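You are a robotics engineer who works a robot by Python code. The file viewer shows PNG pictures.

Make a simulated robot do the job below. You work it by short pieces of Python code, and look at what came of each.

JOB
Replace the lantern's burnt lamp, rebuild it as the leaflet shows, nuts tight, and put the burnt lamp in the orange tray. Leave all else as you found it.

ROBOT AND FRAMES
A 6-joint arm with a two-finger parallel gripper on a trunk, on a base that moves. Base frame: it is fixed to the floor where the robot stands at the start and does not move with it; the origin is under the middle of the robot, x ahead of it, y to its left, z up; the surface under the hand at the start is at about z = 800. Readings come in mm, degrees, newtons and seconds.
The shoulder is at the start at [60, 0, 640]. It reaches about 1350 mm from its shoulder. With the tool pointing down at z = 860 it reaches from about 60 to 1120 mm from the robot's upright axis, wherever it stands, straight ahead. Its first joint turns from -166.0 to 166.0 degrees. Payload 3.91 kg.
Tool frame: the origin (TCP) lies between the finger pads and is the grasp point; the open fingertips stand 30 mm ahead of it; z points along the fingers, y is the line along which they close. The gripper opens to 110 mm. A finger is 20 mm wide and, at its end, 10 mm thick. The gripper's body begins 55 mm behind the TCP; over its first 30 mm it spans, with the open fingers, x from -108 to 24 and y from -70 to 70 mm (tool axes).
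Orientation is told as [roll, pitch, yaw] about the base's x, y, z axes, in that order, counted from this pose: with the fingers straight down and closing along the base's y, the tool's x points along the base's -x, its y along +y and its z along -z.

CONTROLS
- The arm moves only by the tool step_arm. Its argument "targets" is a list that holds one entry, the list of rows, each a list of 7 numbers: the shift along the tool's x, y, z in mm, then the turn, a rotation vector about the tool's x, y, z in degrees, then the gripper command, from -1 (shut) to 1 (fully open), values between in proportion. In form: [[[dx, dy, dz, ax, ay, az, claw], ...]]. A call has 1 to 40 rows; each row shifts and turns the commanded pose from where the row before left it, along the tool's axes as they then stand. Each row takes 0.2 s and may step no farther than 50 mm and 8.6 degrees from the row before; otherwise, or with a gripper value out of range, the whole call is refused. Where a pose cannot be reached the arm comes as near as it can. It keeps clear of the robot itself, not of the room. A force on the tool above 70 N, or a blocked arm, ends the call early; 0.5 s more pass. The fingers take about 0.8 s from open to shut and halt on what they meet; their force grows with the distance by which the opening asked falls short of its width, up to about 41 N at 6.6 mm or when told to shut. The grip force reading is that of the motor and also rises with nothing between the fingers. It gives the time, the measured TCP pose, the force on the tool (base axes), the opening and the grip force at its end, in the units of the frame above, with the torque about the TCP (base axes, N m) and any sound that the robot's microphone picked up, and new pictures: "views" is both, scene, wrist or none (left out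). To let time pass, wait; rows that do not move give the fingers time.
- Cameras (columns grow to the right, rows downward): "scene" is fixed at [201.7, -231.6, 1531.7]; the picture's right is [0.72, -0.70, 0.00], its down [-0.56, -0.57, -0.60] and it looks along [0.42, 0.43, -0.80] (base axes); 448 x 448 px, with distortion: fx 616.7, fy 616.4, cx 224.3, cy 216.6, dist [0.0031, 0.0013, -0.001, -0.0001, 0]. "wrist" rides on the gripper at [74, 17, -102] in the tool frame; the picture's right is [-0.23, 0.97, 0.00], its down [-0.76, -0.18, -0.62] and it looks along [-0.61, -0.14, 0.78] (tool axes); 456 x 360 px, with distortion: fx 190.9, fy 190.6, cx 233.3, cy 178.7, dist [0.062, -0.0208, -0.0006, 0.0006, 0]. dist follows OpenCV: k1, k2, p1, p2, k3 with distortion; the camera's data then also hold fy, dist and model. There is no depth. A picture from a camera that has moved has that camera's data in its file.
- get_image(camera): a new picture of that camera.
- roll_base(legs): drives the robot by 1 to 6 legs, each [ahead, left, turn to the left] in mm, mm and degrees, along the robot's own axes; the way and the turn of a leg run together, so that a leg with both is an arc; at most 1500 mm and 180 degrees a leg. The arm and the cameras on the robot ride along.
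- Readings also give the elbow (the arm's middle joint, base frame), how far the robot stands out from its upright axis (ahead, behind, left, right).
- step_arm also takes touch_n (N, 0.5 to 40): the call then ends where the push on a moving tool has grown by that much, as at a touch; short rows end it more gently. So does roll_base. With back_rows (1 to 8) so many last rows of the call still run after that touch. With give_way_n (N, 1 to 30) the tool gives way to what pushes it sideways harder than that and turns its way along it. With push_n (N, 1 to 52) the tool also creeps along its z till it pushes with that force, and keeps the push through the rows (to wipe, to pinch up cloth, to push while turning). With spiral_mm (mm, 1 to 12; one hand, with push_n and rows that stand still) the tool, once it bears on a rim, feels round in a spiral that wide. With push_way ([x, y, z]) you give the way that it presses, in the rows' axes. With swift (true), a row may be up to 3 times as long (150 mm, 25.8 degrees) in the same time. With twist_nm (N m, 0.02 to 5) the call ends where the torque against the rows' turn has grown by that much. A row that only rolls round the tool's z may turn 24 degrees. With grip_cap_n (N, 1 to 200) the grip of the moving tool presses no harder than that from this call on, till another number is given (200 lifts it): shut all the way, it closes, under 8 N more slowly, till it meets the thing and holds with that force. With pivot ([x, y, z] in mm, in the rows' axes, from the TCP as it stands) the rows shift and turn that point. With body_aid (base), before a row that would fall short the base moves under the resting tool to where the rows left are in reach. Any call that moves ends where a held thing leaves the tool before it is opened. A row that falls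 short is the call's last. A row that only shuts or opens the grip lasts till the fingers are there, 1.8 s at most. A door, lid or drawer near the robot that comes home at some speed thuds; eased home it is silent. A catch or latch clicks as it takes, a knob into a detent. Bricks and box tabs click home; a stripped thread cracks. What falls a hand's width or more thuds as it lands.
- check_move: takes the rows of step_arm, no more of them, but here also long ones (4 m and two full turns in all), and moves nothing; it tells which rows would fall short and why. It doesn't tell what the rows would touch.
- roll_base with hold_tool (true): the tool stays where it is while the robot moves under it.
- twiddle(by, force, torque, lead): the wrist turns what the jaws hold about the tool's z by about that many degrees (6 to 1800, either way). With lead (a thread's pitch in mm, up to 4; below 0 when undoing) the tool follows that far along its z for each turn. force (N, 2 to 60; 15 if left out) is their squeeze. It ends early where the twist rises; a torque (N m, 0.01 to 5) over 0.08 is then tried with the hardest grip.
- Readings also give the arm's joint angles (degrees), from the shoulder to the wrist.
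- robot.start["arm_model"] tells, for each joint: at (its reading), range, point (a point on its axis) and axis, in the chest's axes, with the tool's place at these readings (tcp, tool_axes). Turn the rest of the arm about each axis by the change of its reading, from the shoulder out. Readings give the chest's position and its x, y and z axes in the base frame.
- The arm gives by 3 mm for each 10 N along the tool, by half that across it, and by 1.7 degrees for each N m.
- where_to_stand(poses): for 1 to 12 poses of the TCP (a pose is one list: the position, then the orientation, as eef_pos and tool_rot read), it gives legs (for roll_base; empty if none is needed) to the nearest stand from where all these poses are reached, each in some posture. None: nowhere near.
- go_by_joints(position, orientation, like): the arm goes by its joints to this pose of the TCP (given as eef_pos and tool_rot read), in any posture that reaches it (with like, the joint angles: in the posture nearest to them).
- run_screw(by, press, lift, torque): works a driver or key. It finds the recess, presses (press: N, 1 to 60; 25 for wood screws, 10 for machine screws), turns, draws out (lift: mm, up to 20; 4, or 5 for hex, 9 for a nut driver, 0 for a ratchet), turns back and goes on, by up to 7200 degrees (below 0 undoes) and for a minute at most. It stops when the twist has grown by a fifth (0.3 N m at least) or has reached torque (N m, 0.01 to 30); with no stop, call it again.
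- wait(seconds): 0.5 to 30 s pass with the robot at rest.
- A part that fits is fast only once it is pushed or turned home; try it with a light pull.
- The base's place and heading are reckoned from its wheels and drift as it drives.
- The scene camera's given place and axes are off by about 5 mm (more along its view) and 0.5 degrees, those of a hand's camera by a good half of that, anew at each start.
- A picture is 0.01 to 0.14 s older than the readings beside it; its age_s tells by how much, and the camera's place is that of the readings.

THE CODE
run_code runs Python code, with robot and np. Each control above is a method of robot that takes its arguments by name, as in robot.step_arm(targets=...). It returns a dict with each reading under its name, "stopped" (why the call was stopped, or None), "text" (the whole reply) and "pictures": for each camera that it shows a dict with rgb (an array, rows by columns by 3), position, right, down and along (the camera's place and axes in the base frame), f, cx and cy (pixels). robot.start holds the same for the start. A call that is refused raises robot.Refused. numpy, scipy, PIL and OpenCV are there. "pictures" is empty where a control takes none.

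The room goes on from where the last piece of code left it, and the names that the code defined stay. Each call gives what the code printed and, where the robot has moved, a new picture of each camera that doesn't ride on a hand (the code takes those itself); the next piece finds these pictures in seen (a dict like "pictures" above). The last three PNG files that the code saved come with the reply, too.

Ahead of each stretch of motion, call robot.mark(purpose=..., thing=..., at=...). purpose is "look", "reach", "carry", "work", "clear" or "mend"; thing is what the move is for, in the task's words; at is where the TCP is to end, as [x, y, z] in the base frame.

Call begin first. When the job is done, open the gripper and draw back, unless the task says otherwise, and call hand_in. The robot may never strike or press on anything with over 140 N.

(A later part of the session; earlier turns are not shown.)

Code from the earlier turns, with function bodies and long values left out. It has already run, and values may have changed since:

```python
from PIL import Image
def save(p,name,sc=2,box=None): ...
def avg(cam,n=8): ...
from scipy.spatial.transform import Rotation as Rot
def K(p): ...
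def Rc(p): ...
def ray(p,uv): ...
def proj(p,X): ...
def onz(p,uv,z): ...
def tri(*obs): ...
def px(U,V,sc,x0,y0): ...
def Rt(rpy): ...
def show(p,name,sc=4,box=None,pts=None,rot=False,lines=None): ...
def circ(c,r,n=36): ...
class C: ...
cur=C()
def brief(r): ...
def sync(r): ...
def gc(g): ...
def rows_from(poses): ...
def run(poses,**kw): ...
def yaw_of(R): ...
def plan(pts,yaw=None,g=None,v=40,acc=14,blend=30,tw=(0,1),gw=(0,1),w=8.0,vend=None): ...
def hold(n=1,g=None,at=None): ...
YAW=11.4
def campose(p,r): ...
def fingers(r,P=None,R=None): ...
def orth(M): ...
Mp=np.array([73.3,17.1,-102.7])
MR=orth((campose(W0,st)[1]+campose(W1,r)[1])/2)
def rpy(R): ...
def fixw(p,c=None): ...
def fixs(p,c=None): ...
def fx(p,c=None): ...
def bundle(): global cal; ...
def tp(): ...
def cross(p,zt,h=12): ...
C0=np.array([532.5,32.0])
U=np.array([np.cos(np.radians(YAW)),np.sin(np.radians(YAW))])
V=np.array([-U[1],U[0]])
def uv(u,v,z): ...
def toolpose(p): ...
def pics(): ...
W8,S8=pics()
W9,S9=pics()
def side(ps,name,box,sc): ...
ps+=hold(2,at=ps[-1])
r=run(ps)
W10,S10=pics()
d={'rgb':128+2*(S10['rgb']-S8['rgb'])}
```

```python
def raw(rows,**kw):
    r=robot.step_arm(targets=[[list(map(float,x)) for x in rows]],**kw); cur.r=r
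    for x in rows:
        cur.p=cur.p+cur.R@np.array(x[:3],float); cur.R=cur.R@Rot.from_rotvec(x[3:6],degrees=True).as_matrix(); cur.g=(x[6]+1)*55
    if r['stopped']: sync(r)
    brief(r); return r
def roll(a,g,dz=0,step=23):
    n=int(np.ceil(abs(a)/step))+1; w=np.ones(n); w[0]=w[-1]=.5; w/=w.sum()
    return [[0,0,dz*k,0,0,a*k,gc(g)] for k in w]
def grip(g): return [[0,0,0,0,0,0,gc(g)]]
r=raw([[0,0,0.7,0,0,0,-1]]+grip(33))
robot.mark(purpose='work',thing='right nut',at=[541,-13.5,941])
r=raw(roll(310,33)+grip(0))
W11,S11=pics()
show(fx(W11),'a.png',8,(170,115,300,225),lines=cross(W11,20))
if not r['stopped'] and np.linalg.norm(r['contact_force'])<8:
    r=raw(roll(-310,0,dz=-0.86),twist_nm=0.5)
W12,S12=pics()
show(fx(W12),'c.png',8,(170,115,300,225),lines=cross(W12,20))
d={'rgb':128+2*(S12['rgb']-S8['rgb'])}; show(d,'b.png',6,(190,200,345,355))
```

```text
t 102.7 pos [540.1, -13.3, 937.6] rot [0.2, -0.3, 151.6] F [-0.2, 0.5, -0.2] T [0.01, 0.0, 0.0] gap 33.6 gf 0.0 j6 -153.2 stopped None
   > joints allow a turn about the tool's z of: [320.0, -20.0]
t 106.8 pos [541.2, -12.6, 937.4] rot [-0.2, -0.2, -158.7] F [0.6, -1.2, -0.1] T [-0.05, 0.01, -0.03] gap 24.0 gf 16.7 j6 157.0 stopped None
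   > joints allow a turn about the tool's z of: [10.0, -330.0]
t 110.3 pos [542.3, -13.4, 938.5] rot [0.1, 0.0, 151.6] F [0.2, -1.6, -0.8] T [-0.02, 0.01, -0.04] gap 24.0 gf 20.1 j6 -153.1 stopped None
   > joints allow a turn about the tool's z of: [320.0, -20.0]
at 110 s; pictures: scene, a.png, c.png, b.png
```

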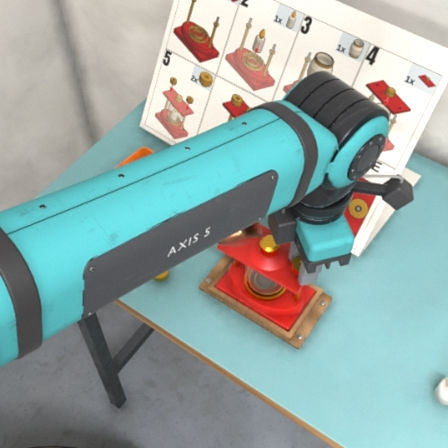

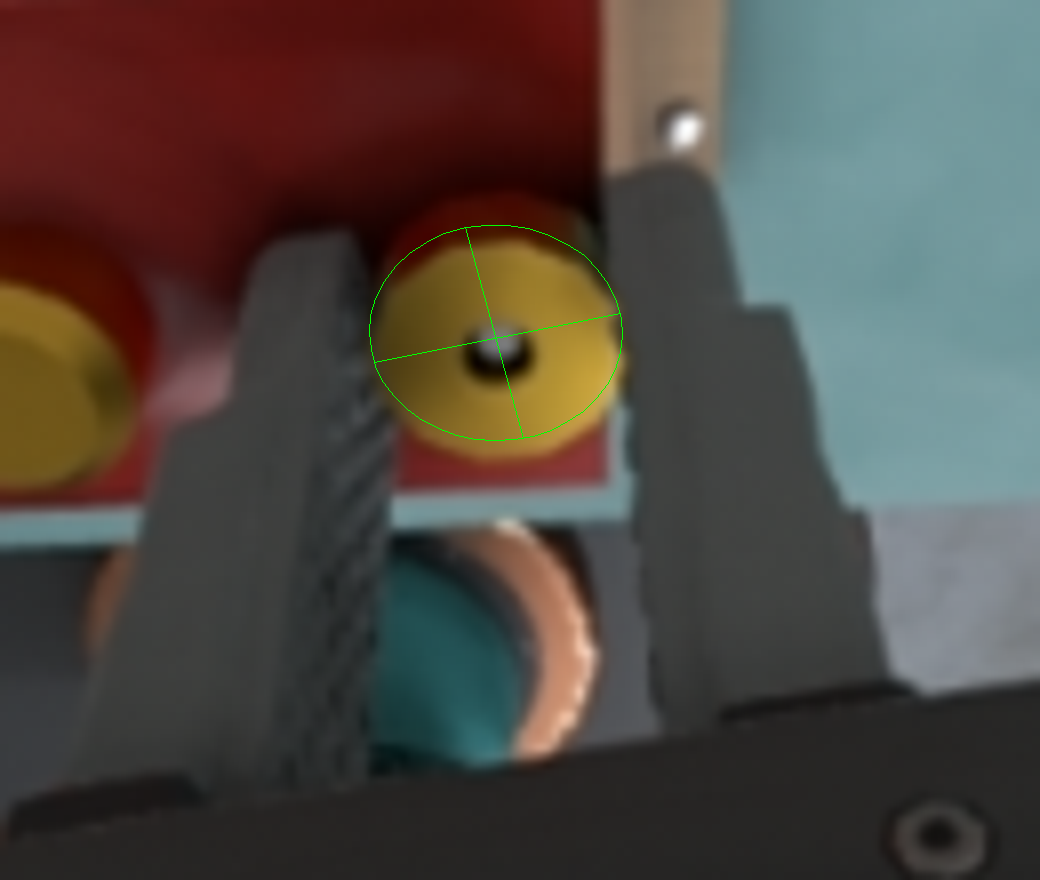

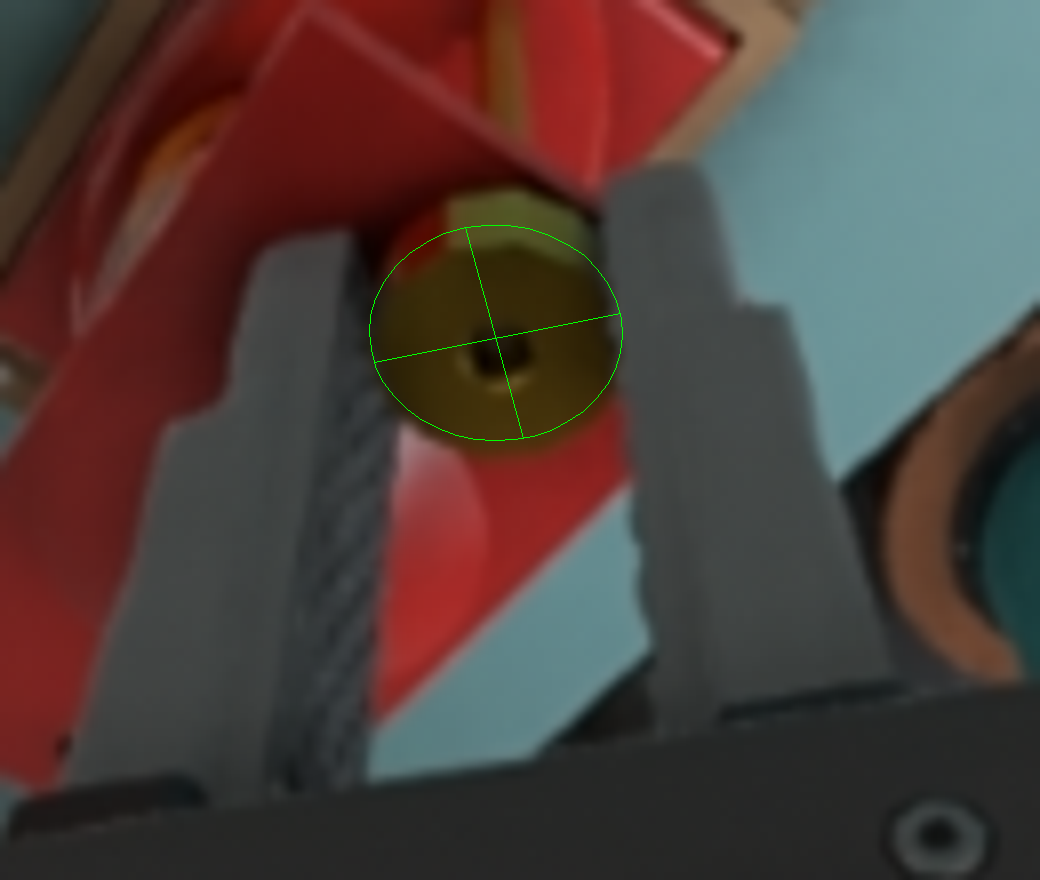

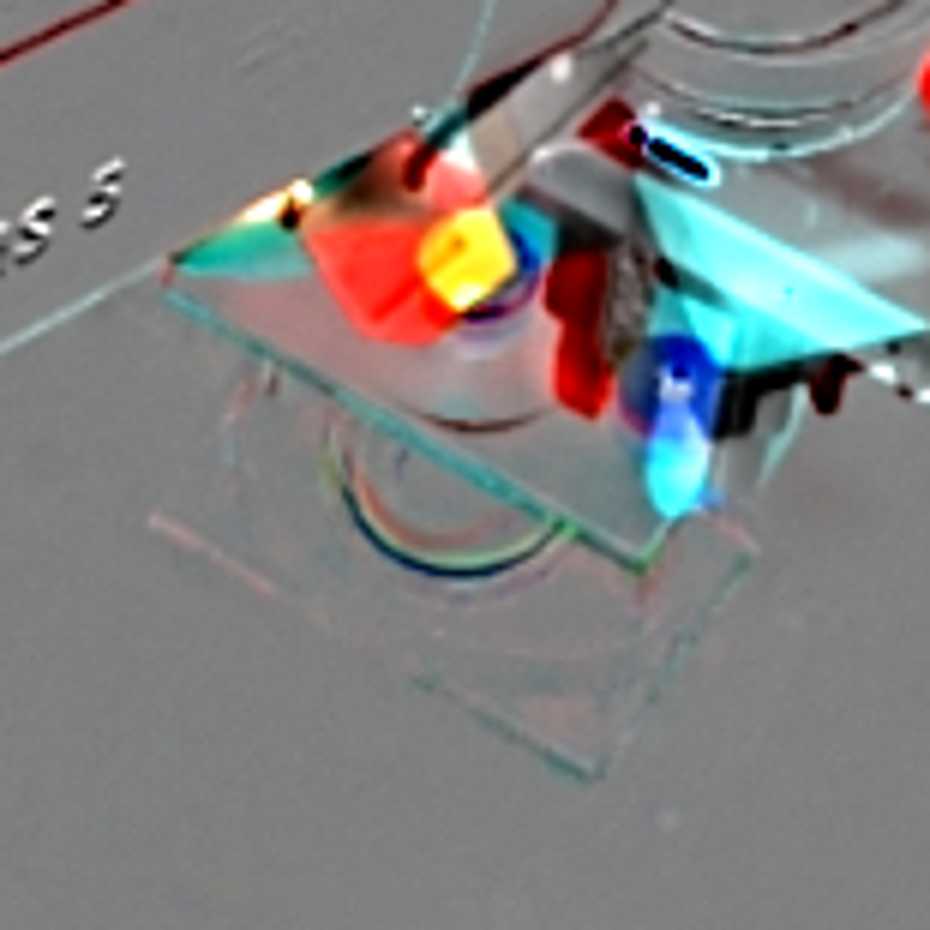

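```python
def stroke_rows(a_back,a,shift=(0,0,0),pitch=1.0):
    d=cur.R.T@np.array(shift,float)
    return grip(33)+[[*d,0,0,np.sign(a_back)*6,gc(33)]]+roll(a_back-np.sign(a_back)*6,33)+grip(0), roll(a,0,dz=pitch*a/360)
for i,(a,sh) in enumerate([(-310,(-0.7,-0.3,0)),(-310,(0,0,0)),(-310,(0,0,0)),(-290,(0,0,0))]):
    A,B=stroke_rows(310,a,sh)
    r=raw(A)
    if r['stopped'] or np.linalg.norm(r['contact_force'])>8 or r['finger_gap']<21: break
    r=raw(B,twist_nm=0.5)
    if r['stopped'] or np.linalg.norm(r['contact_force'])>8: break
W13,S13=pics()
show(fx(W13),'c.png',8,(170,115,300,225),lines=cross(W13,20))
d={'rgb':128+2*(S13['rgb']-S8['rgb'])}; show(d,'b.png',6,(190,200,345,355))
print(cur.p,rpy(cur.R))
```

```text
t 115.1 pos [541.1, -13.6, 937.5] rot [0.1, -0.2, -158.5] F [1.0, -0.7, -0.7] T [-0.01, -0.04, 0.0] gap 24.0 gf 18.3 j6 156.9 stopped None
   > joints allow a turn about the tool's z of: [10.0, -330.0]
t 118.7 pos [540.6, -13.2, 939.2] rot [0.2, 0.1, 151.5] F [0.9, 0.1, -0.1] T [0.02, -0.02, -0.04] gap 24.0 gf 18.2 j6 -153.1 stopped None
   > joints allow a turn about the tool's z of: [320.0, -20.0]
t 123.4 pos [541.3, -13.9, 940.1] rot [0.0, -0.4, -158.5] F [0.9, -0.6, 0.9] T [0.0, 0.01, 0.01] gap 23.4 gf 19.2 j6 156.9 stopped None
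   > joints allow a turn about the tool's z of: [10.0, -330.0]
t 126.9 pos [541.3, -14.7, 940.4] rot [0.0, -0.1, 151.4] F [0.7, -0.8, 0.9] T [0.01, -0.07, -0.03] gap 23.4 gf 18.9 j6 -153.1 stopped None
   > joints allow a turn about the tool's z of: [320.0, -20.0]
t 131.7 pos [541.1, -14.6, 940.5] rot [-0.1, -0.1, -158.4] F [1.0, 0.7, -0.1] T [0.0, -0.06, -0.02] gap 23.9 gf 19.3 j6 156.7 stopped None
   > joints allow a turn about the tool's z of: [10.0, -330.0]
t 135.2 pos [540.2, -12.6, 943.0] rot [0.4, -0.2, 151.6] F [0.5, -0.7, -1.0] T [-0.03, -0.03, -0.06] gap 23.8 gf 19.1 j6 -153.0 stopped None
   > joints allow a turn about the tool's z of: [320.0, -20.0]
t 140.2 pos [541.9, -12.5, 941.0] rot [0.1, -0.4, -158.3] F [-0.7, -2.1, 1.4] T [-0.05, -0.02, 0.01] gap 24.4 gf 19.4 j6 156.8 stopped None
   > joints allow a turn about the tool's z of: [10.0, -330.0]
t 143.5 pos [539.6, -13.3, 943.8] rot [0.4, -0.1, 131.7] F [-0.8, -1.4, -0.9] T [0.0, 0.02, -0.03] gap 24.0 gf 18.2 j6 -133.0 stopped None
   > joints allow a turn about the tool's z of: [300.0, -40.0]
[540.2 -13.9 940.2] [  0.1  -0.  131.4]
at 144 s; pictures: scene, c.png, b.png
```

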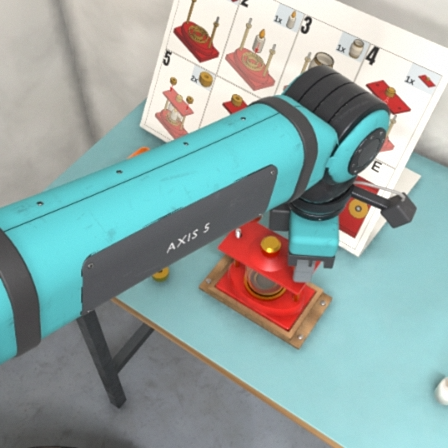

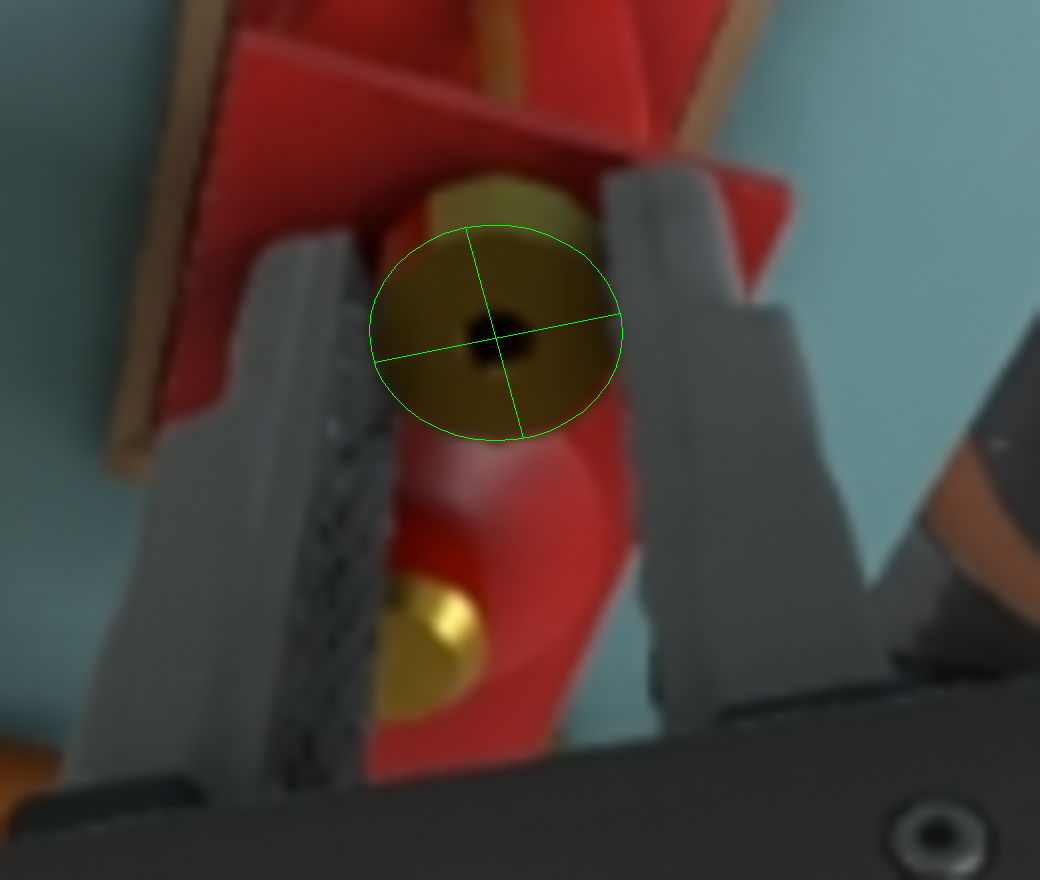

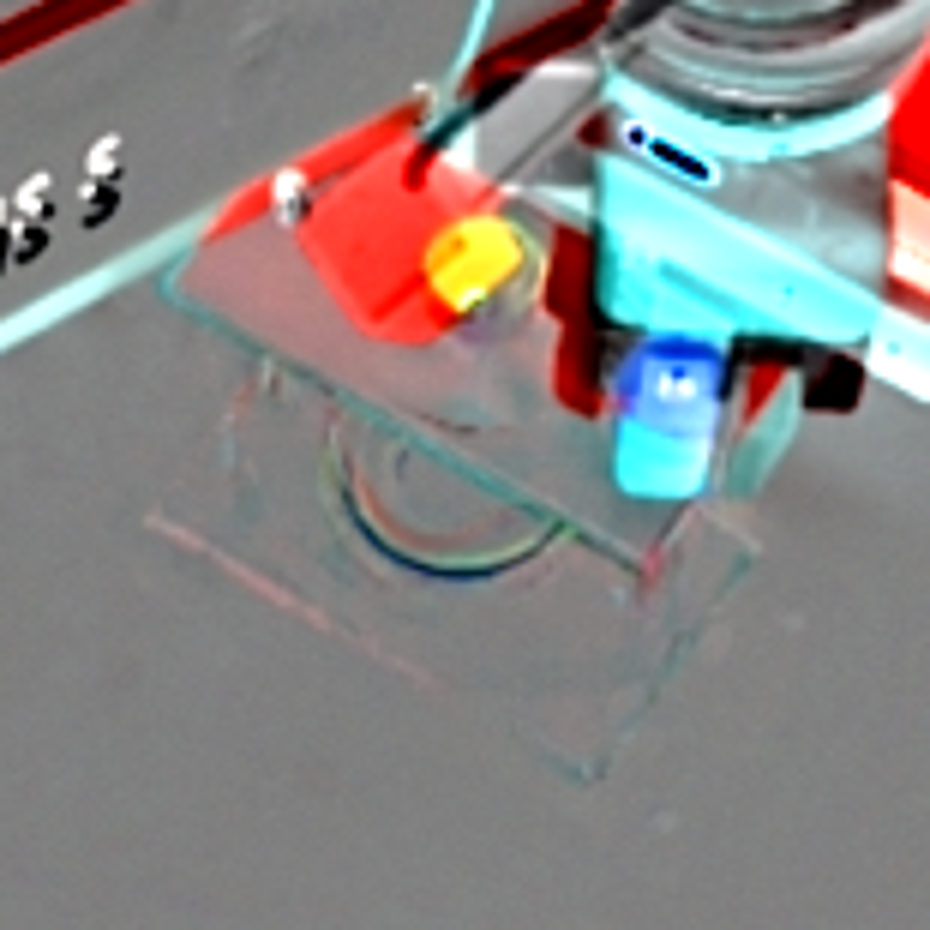

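```python
NR=uv(-66,-135,834)
robot.mark(purpose='carry',thing='right nut',at=NR.round(1).tolist())
r=raw([[0,0,-2,0,0,0,-1],[0,0,-3,0,0,0,-1]]+grip(0)*3)
W14,S14=pics()
d={'rgb':128+2*(S14['rgb']-S13['rgb'])}; show(d,'b.png',6,(190,200,345,355))
show(fx(W14),'c.png',8,(170,115,300,225),lines=cross(W14,20))
```

```text
t 144.7 pos [540.7, -13.6, 948.2] rot [0.4, -0.1, 131.6] F [-0.3, -0.1, -0.7] T [0.0, -0.01, 0.02] gap 24.0 gf 18.5 j6 -132.9 stopped None
   > mean force: [0.11, 0.01, -0.3]
   > joints allow a turn about the tool's z of: [300.0, -40.0]
at 145 s; pictures: scene, b.png, c.png
```

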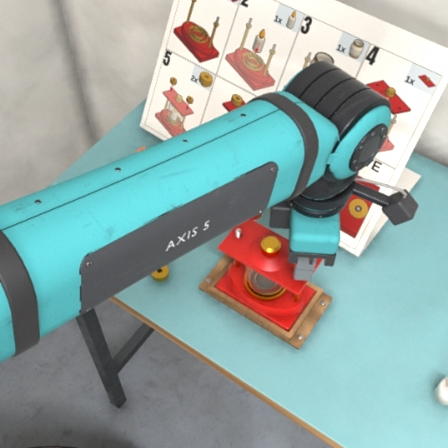

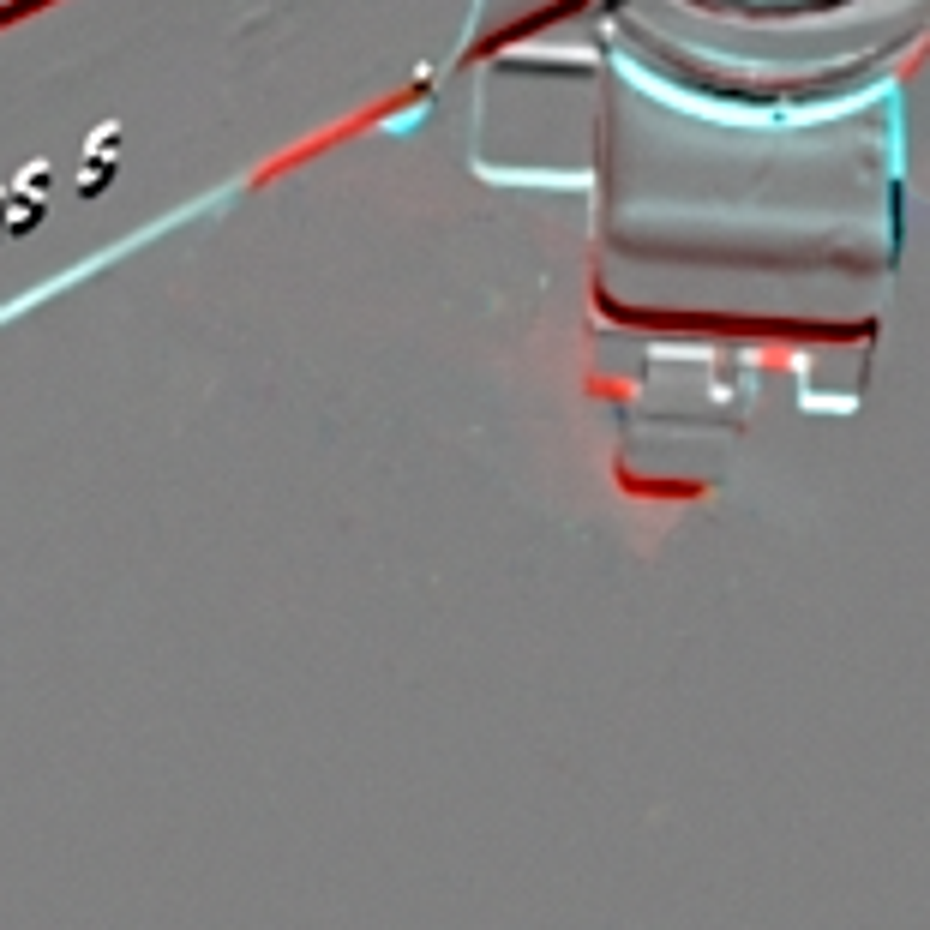

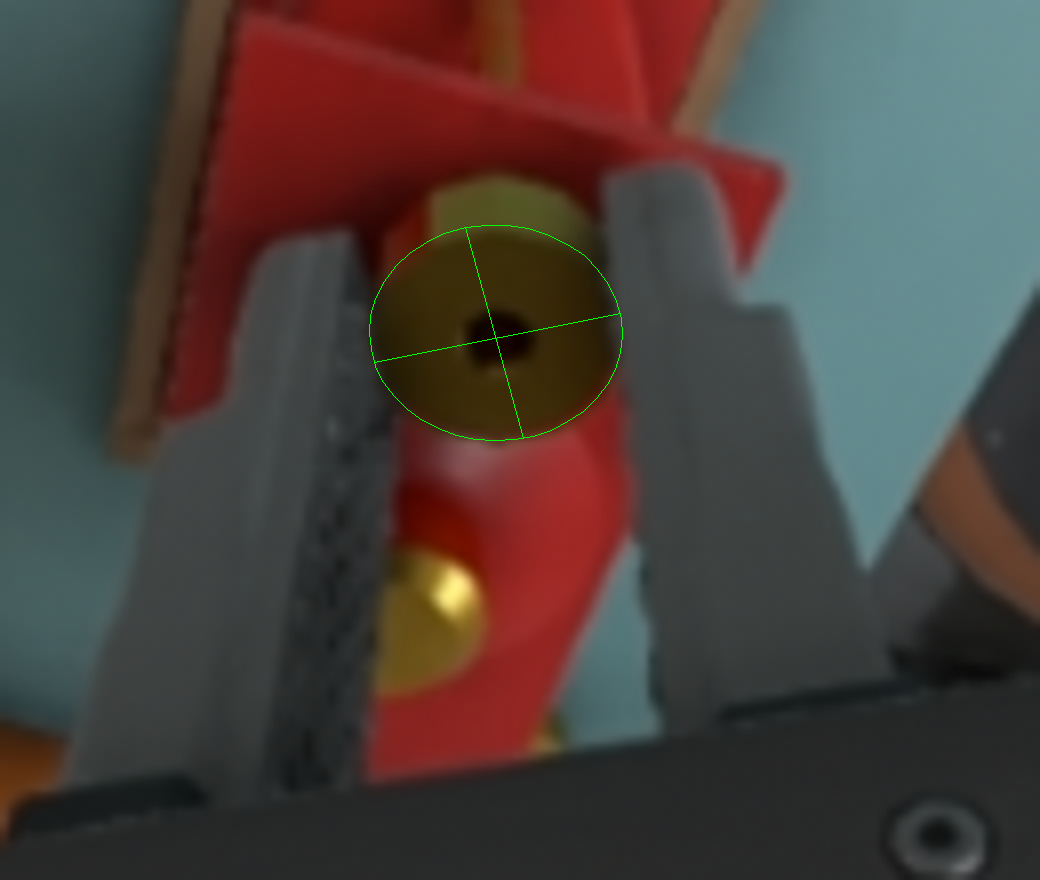

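```python
def boxpts(x,y,z,n=6): return np.array([(a,b,c) for a in np.linspace(*x,n) for b in np.linspace(*y,n+3) for c in np.linspace(*z,4)])
BODY=np.vstack([boxpts((-110,-24),(-38,38),(-55,-200)),boxpts((-24,24),(-70,70),(-50,-120)),boxpts((52,96),(-5,39),(-85,-125))])
def touv(X): d=X[:,:2]-C0; return np.c_[d@U,d@V,X[:,2]]
OB={'lantern':((-31,31),(-59,59),(800,925)),'newlamp':((-8,22),(-272,-242),(800,865)),'tray':((-22,105),(170,300),(800,834))}
def clear(ps):
    out={}
    for q,Q,g in ps:
        X=touv(q+BODY@Q.T)
        for k,b in OB.items():
            b=np.array(b,float); d=np.linalg.norm(np.maximum(0,np.maximum(b[:,0]-X,X-b[:,1])),axis=1).min(); out[k]=min(out.get(k,1e9),round(d))
        dn=(125+(X[:,2]-802)*.5-X[:,0])*.89; dv=np.maximum(0,-80-X[:,1]); d=np.hypot(np.maximum(dn,0),dv).min(); out['leaflet']=min(out.get('leaflet',1e9),round(d))
    print('rows',len(ps),'clear',out); return min(out.values())
cur.p=np.array([540.4,-13.6,948.2]); cur.R=Rt([0.2,-0.15,131.5])
ps=plan([(540.4,-13.6,978),(NR[0],NR[1],965),(NR[0],NR[1],840)],yaw=YAW+8,blend=[14,50],tw=(.06,.93),v=35,acc=9)
assert clear(ps)>12
r=run(ps)
r=run(plan([(NR[0],NR[1],829)],v=2,acc=3),touch_n=3); tp()
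W15,S15=pics()
show(fx(W15),'a.png',8,(170,115,300,225),lines=cross(W15,20))
show(W15,'b.png',2.5); show(fx(S15),'c.png',7,(190,190,345,345))
```

```text
rows 18 clear {'lantern': 9, 'newlamp': 54, 'tray': 202, 'leaflet': 119}
Traceback (most recent call last):
  File "code21", line 16, in <module>
    assert clear(ps)>12
           ^^^^^^^^^^^^
AssertionError
at 145 s; pictures: none, as the robot has not moved
```

```python
NR=uv(-68,-148,834)
robot.mark(purpose='carry',thing='right nut',at=NR.round(1).tolist())
ps=plan([(540.4,-13.6,978),(NR[0],NR[1],965),(NR[0],NR[1],840)],yaw=YAW,blend=[14,50],tw=(.06,.85),v=35,acc=9)
assert clear(ps)>12
r=run(ps)
r=run(plan([(NR[0],NR[1],829)],v=2,acc=3),touch_n=3); tp()
W15,S15=pics()
show(fx(W15),'a.png',8,(170,115,300,225),lines=cross(W15,20))
show(W15,'b.png',2.5); show(fx(S15),'c.png',7,(190,190,345,345))
```

```text
rows 21 clear {'lantern': 23, 'newlamp': 50, 'tray': 202, 'leaflet': 119}
t 149.3 pos [495.1, -125.2, 837.9] rot [-0.2, 0.2, 11.6] F [-0.1, -0.2, -0.6] T [-0.01, -0.01, -0.01] gap 24.0 gf 18.2 j6 -27.6 stopped None
   > joints allow a turn about the tool's z of: [200.0, -140.0]
t 150.8 pos [494.9, -127.0, 834.7] rot [-0.3, 0.1, 11.6] F [0.2, -0.1, 0.4] T [0.0, -0.02, 0.01] gap 24.0 gf 18.9 j6 -27.6 stopped stopped in row 5: the force on the tool changed by as much as was asked; the commanded pose now lies on the row's line, as far along as the tool got
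   > joints allow a turn about the tool's z of: [200.0, -140.0]
   > stopped in row 5: the force on the tool changed by as much as was asked; the commanded pose now lies on the row's line, as far along as the tool got
   true [497.38, -126.91, 835.45] [-0.37, 0.05, 11.58] cmd [494.9, -127.0, 834.7] [-0.3, 0.1, 11.6]
at 151 s; pictures: scene, a.png, b.png, c.png
```

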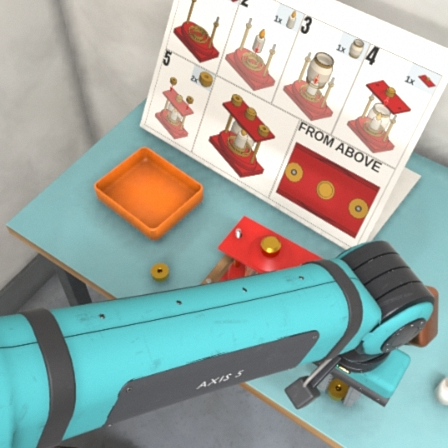

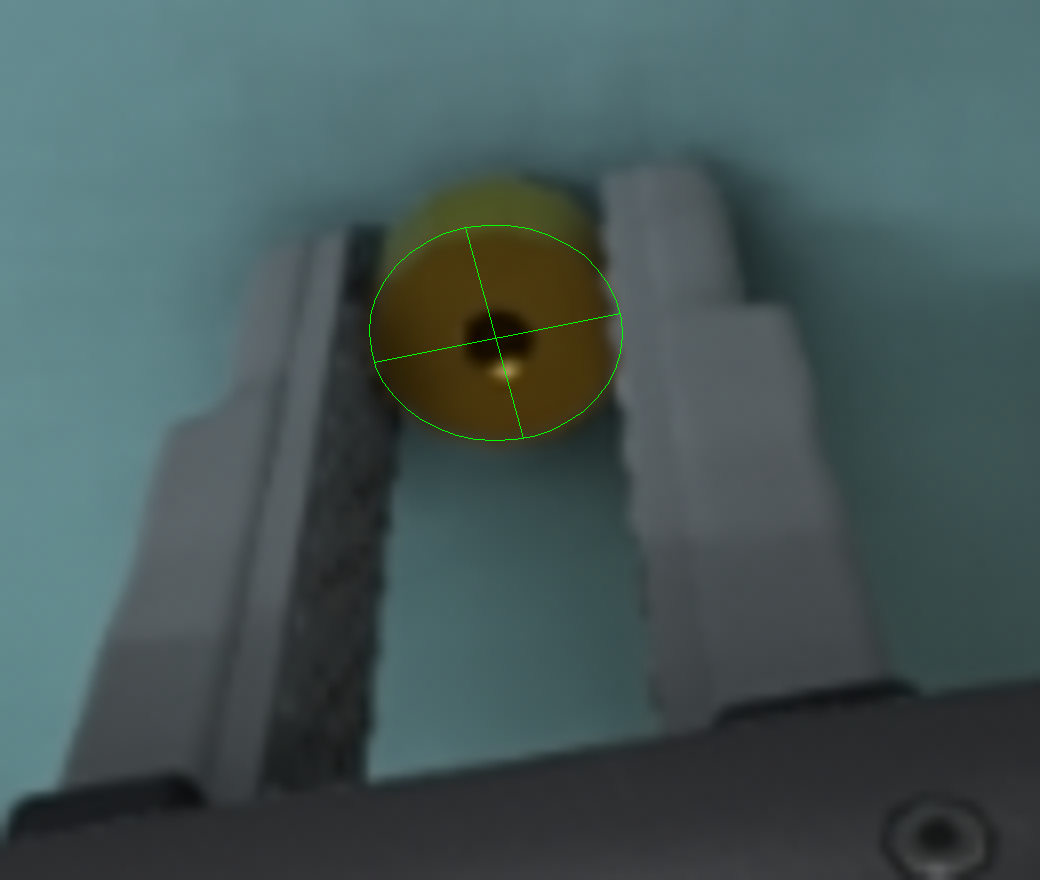

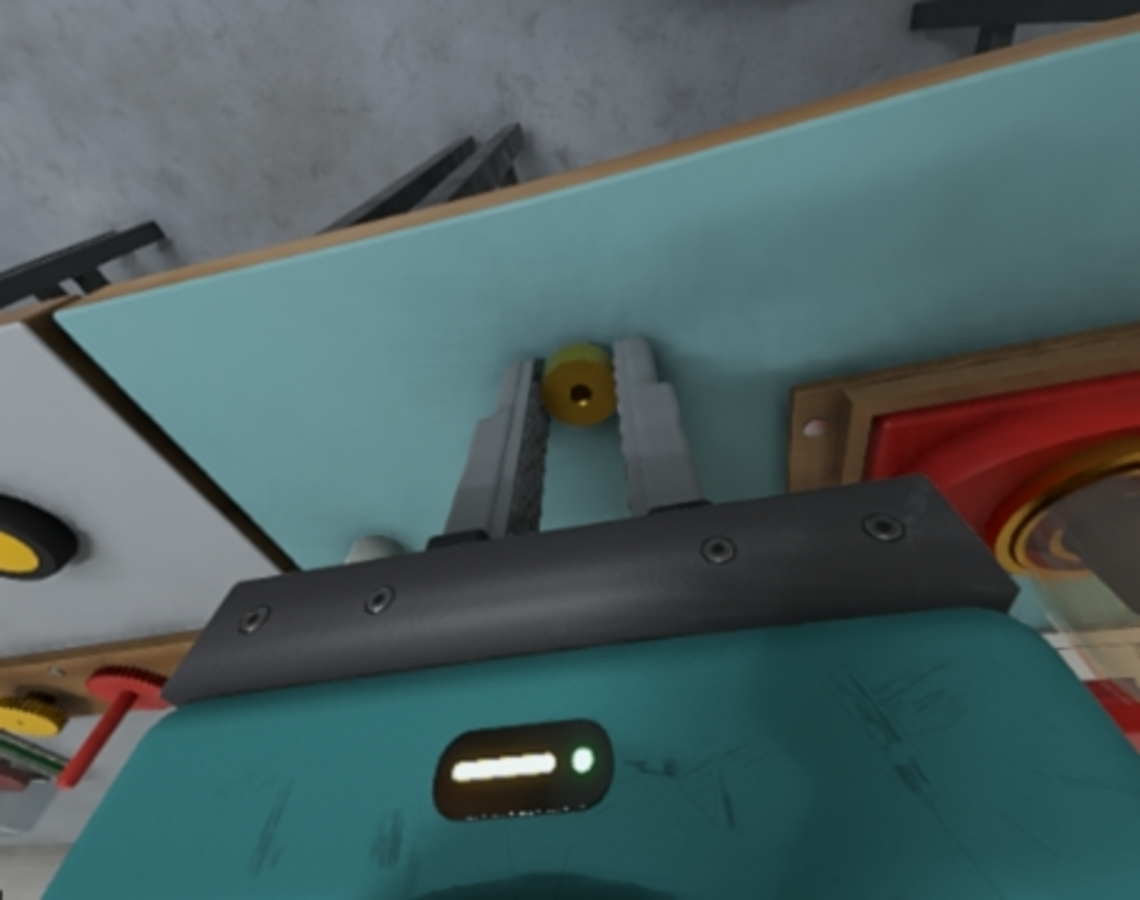

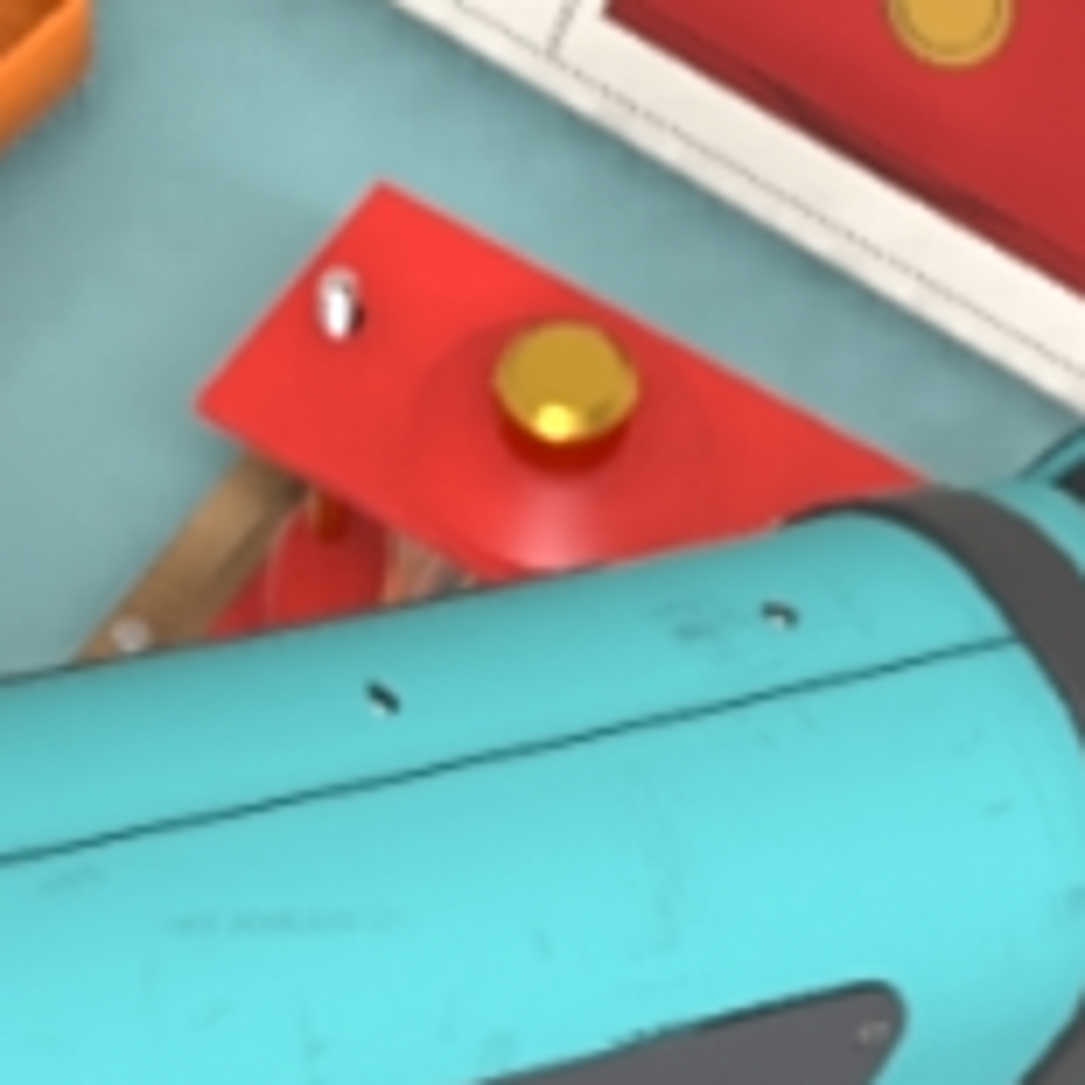

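```python
def toolpose(p):
    if 'P' in p: return p['P'],p['R']
    R=orth(Rc(p)).T@MR; P=np.array(p['position'])-R@Mp
    if 'r' in p:
        P=.4*P+.6*np.array(p['r']['eef_pos']); R=orth(R+Rt(p['r']['tool_rot']))
    return P,R
NRset=np.array([495.6,-126.4,834.8])
cur.p=NRset.copy(); cur.R=Rt([-0.12,0.05,11.5])
robot.mark(purpose='clear',thing='right nut',at=[495.6,-126.4,900])
r=run(hold(1,g=36))
KN=np.array([532.5,31.6,940])
robot.mark(purpose='reach',thing='top plate',at=KN.tolist())
ps=plan([(495.6,-126.4,975),(KN[0],KN[1],988),(KN[0],KN[1],960)],yaw=YAW,blend=[45,25],v=38,acc=11,vend=7)
assert clear(ps)>12
r=run(ps); tp()
W16,S16=pics(); P,R=toolpose(W16); print(P)
show(fx(W16),'a.png',8,(140,75,325,205),lines=[circ((532.5,31.6,z),rr) for z,rr in((921.5,9.6),(919,12),(908,12),(902,26))])
show(fx(W16),'b.png',8,(140,75,325,205))
show(fx(S16),'c.png',7,(190,190,345,345),lines=[circ((532.5,31.6,z),rr) for z,rr in((921.5,9.6),(919,12),(908,12),(902,26))])
```

```text
t 151.4 pos [495.3, -127.1, 834.5] rot [-0.2, 0.2, 11.6] F [0.2, 0.1, -0.3] T [-0.01, 0.0, 0.0] gap 36.0 gf 0.1 j6 -27.6 stopped None
   > mean force: [-0.22, 0.02, 0.13]
   > joints allow a turn about the tool's z of: [200.0, -140.0]
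rows 13 clear {'lantern': 23, 'newlamp': 50, 'tray': 203, 'leaflet': 108}
t 154.6 pos [533.8, 30.9, 958.8] rot [-0.1, -0.2, 11.6] F [-0.2, 0.2, -0.7] T [-0.02, 0.0, 0.01] gap 36.0 gf 0.0 j6 -7.8 stopped None
   > joints allow a turn about the tool's z of: [180.0, -160.0]
   true [532.85, 31.09, 958.88] [-0.06, -0.05, 11.59] cmd [532.5, 31.6, 960.0] [0.0, 0.0, 11.4]
[533.4  31.  958.8]
at 155 s; pictures: scene, a.png, b.png, c.png
```

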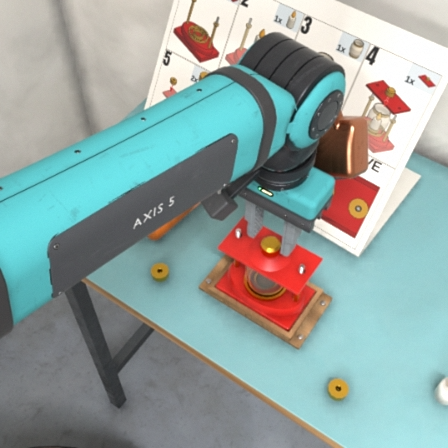

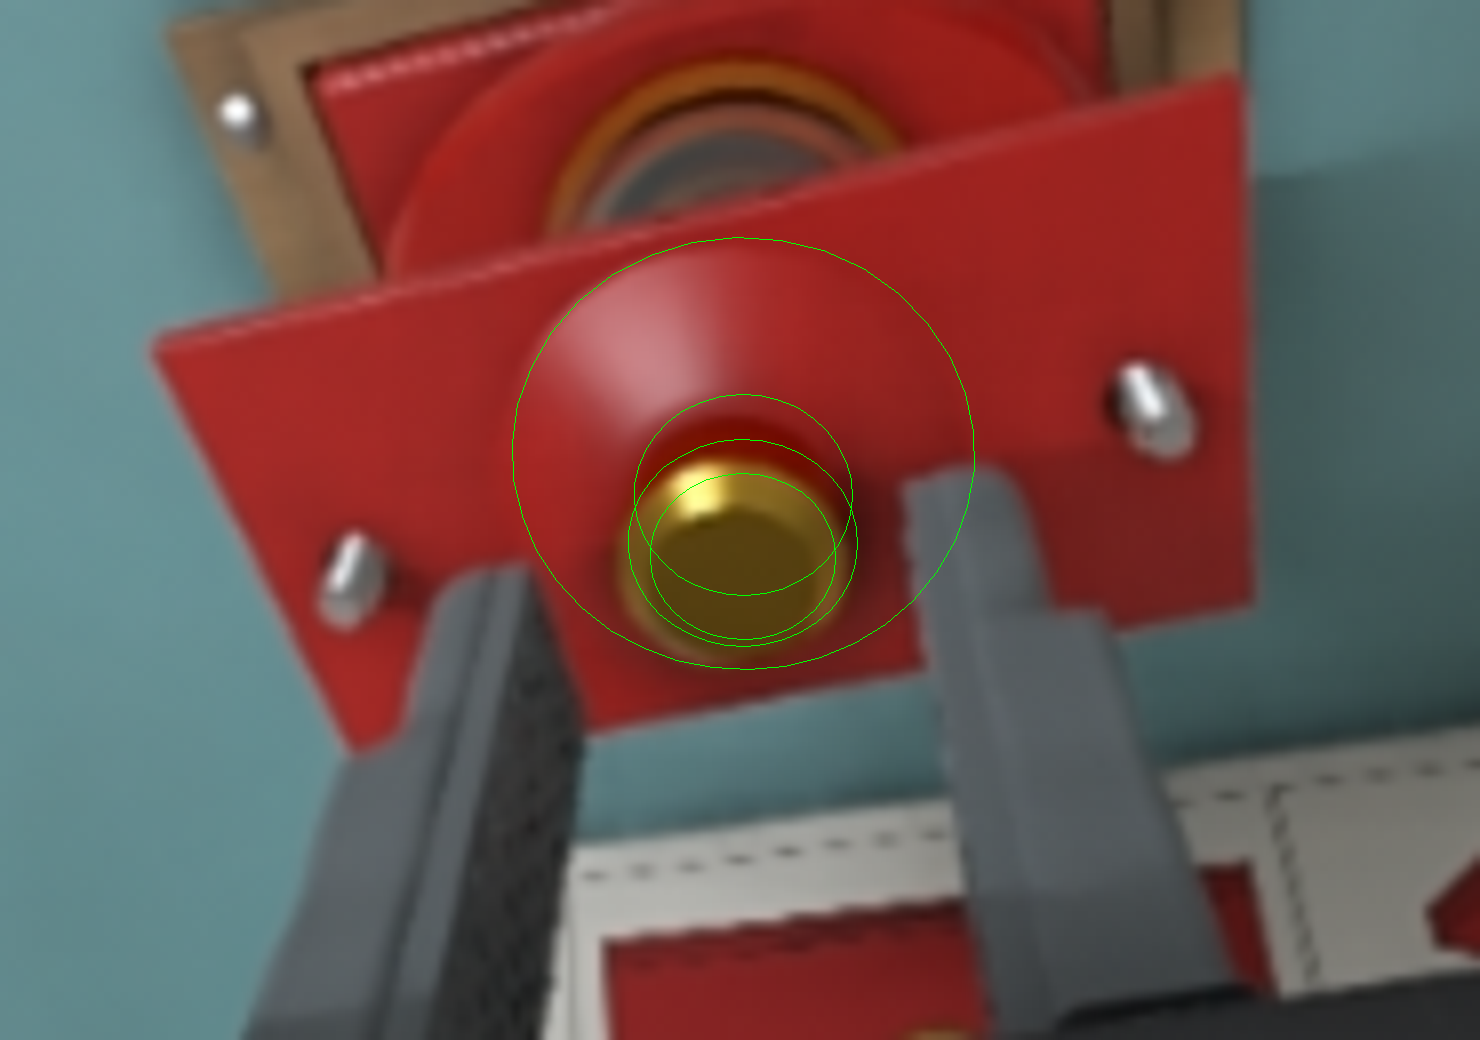

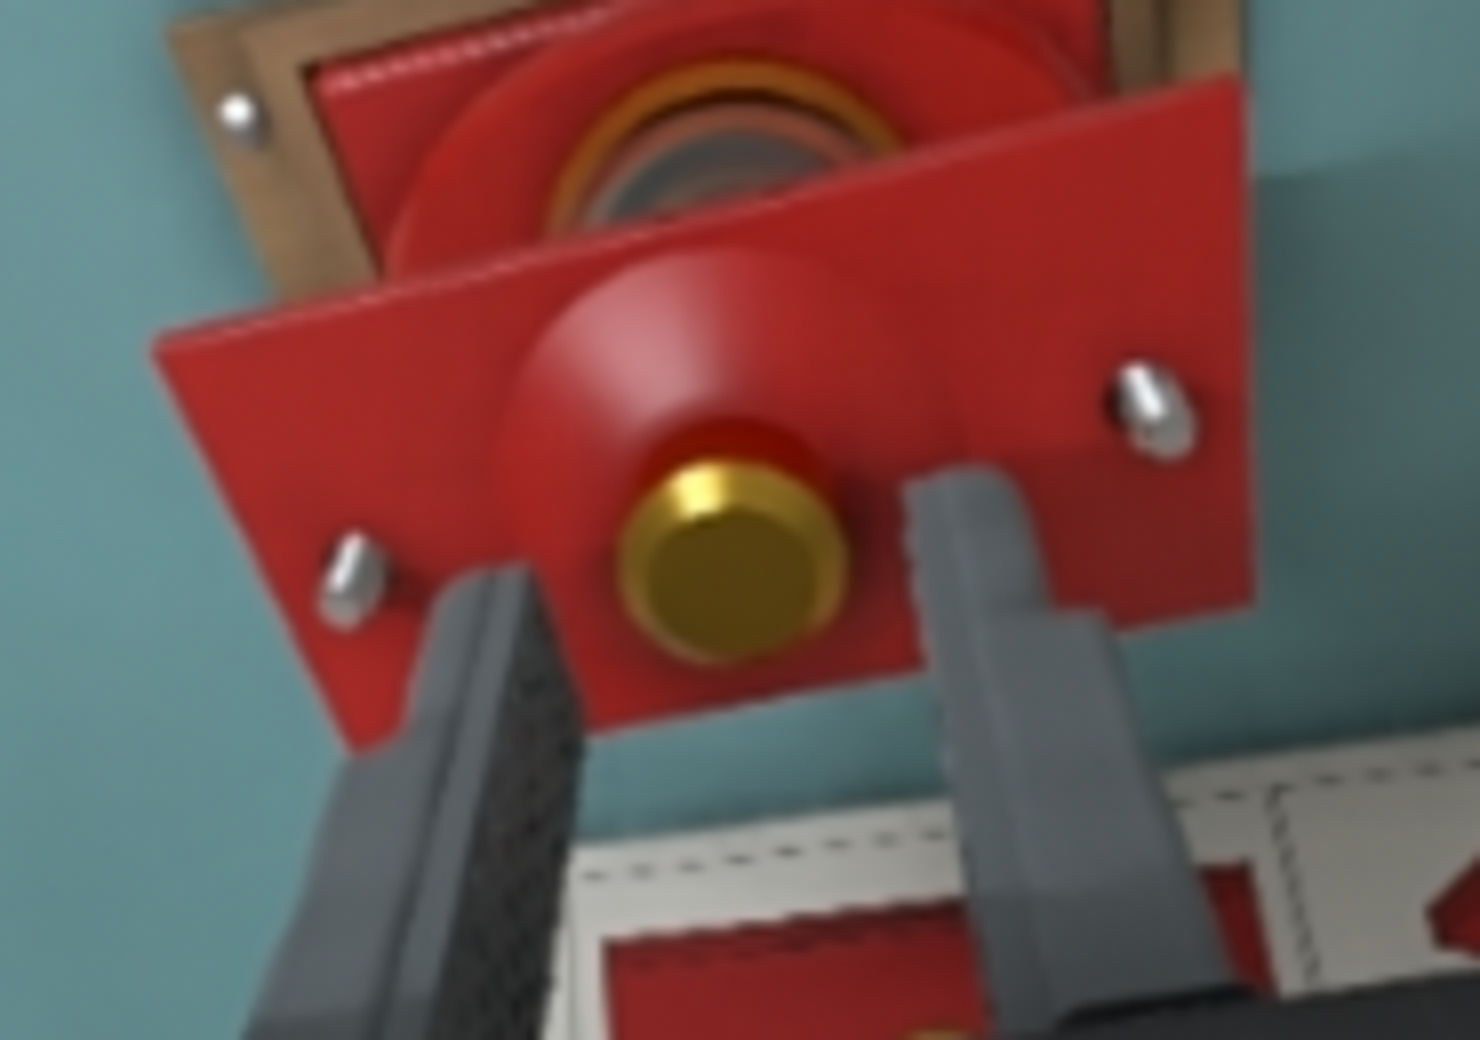

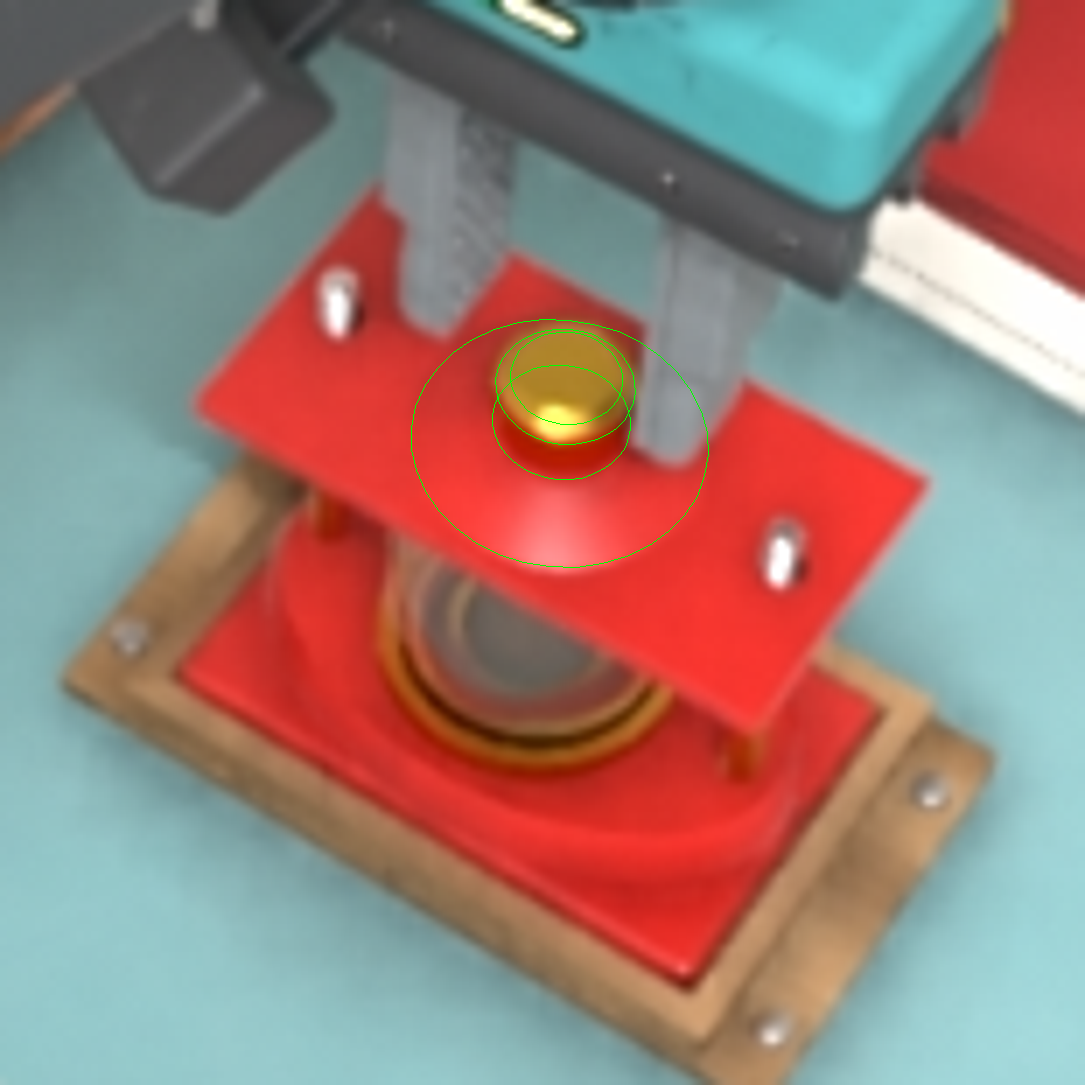

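```python
sR=tri((fx(W16),px(343,606,8,140,75)),(fx(S16),px(785,534,7,190,190))); sL=tri((fx(W16),px(1170,435,8,140,75)),(fx(S16),px(339,281,7,190,190)))
print(sR,sL)
for z in (913,914):
    a=onz(fx(W16),px(343,606,8,140,75),z);b=onz(fx(W16),px(1170,435,8,140,75),z); print(a,b,(a+b)/2-P,np.linalg.norm(a-b),np.degrees(np.arctan2(a[0]-b[0],b[1]-a[1])))
    a=onz(fx(S16),px(785,534,7,190,190),z);b=onz(fx(S16),px(339,281,7,190,190),z); print(a,b,(a+b)/2,np.linalg.norm(a-b),np.degrees(np.arctan2(a[0]-b[0],b[1]-a[1])))
q=cur.p+np.array([0,-0.3,-19.3])
ps=plan([q],v=8,acc=5); ps+=hold(3,g=0,at=ps[-1])
r=run(ps,grip_cap_n=30); tp()
W17,S17=pics()
show(fx(W17),'b.png',8,(130,85,335,225),lines=cross(W17,21))
```

```text
(array([540.5, -12.8, 914.4]), [0.6, 0.6]) (array([520.4,  74.1, 919.6]), [0.6, 0.6])
[542.  -13.3 913. ] [524.   75.8 913. ] [ -0.4   0.3 -45.8] 90.92999880974011 11.383012941957782
[540.6 -12.4 913. ] [523.1  77.4 913. ] [531.9  32.5 913. ] 91.4826885688637 11.042983032801706
[541.4 -13.  914. ] [523.6  75.5 914. ] [ -0.9   0.3 -44.8] 90.32081704603183 11.383012941957773
[540.1 -12.8 914. ] [522.6  76.9 914. ] [531.3  32.  914. ] 91.33504599945668 11.042983032801681
t 156.9 pos [531.2, 30.7, 940.3] rot [0.0, 0.1, 11.6] F [-0.5, 0.4, 1.1] T [0.02, 0.03, -0.01] gap 22.4 gf 24.5 j6 -7.9 stopped None
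   > mean force: [-0.25, 0.15, 0.01]
   > joints allow a turn about the tool's z of: [180.0, -160.0]
   true [533.0, 29.72, 941.23] [-0.04, 0.15, 11.57] cmd [532.5, 31.3, 940.7] [0.0, 0.0, 11.4]
at 157 s; pictures: scene, b.png
```

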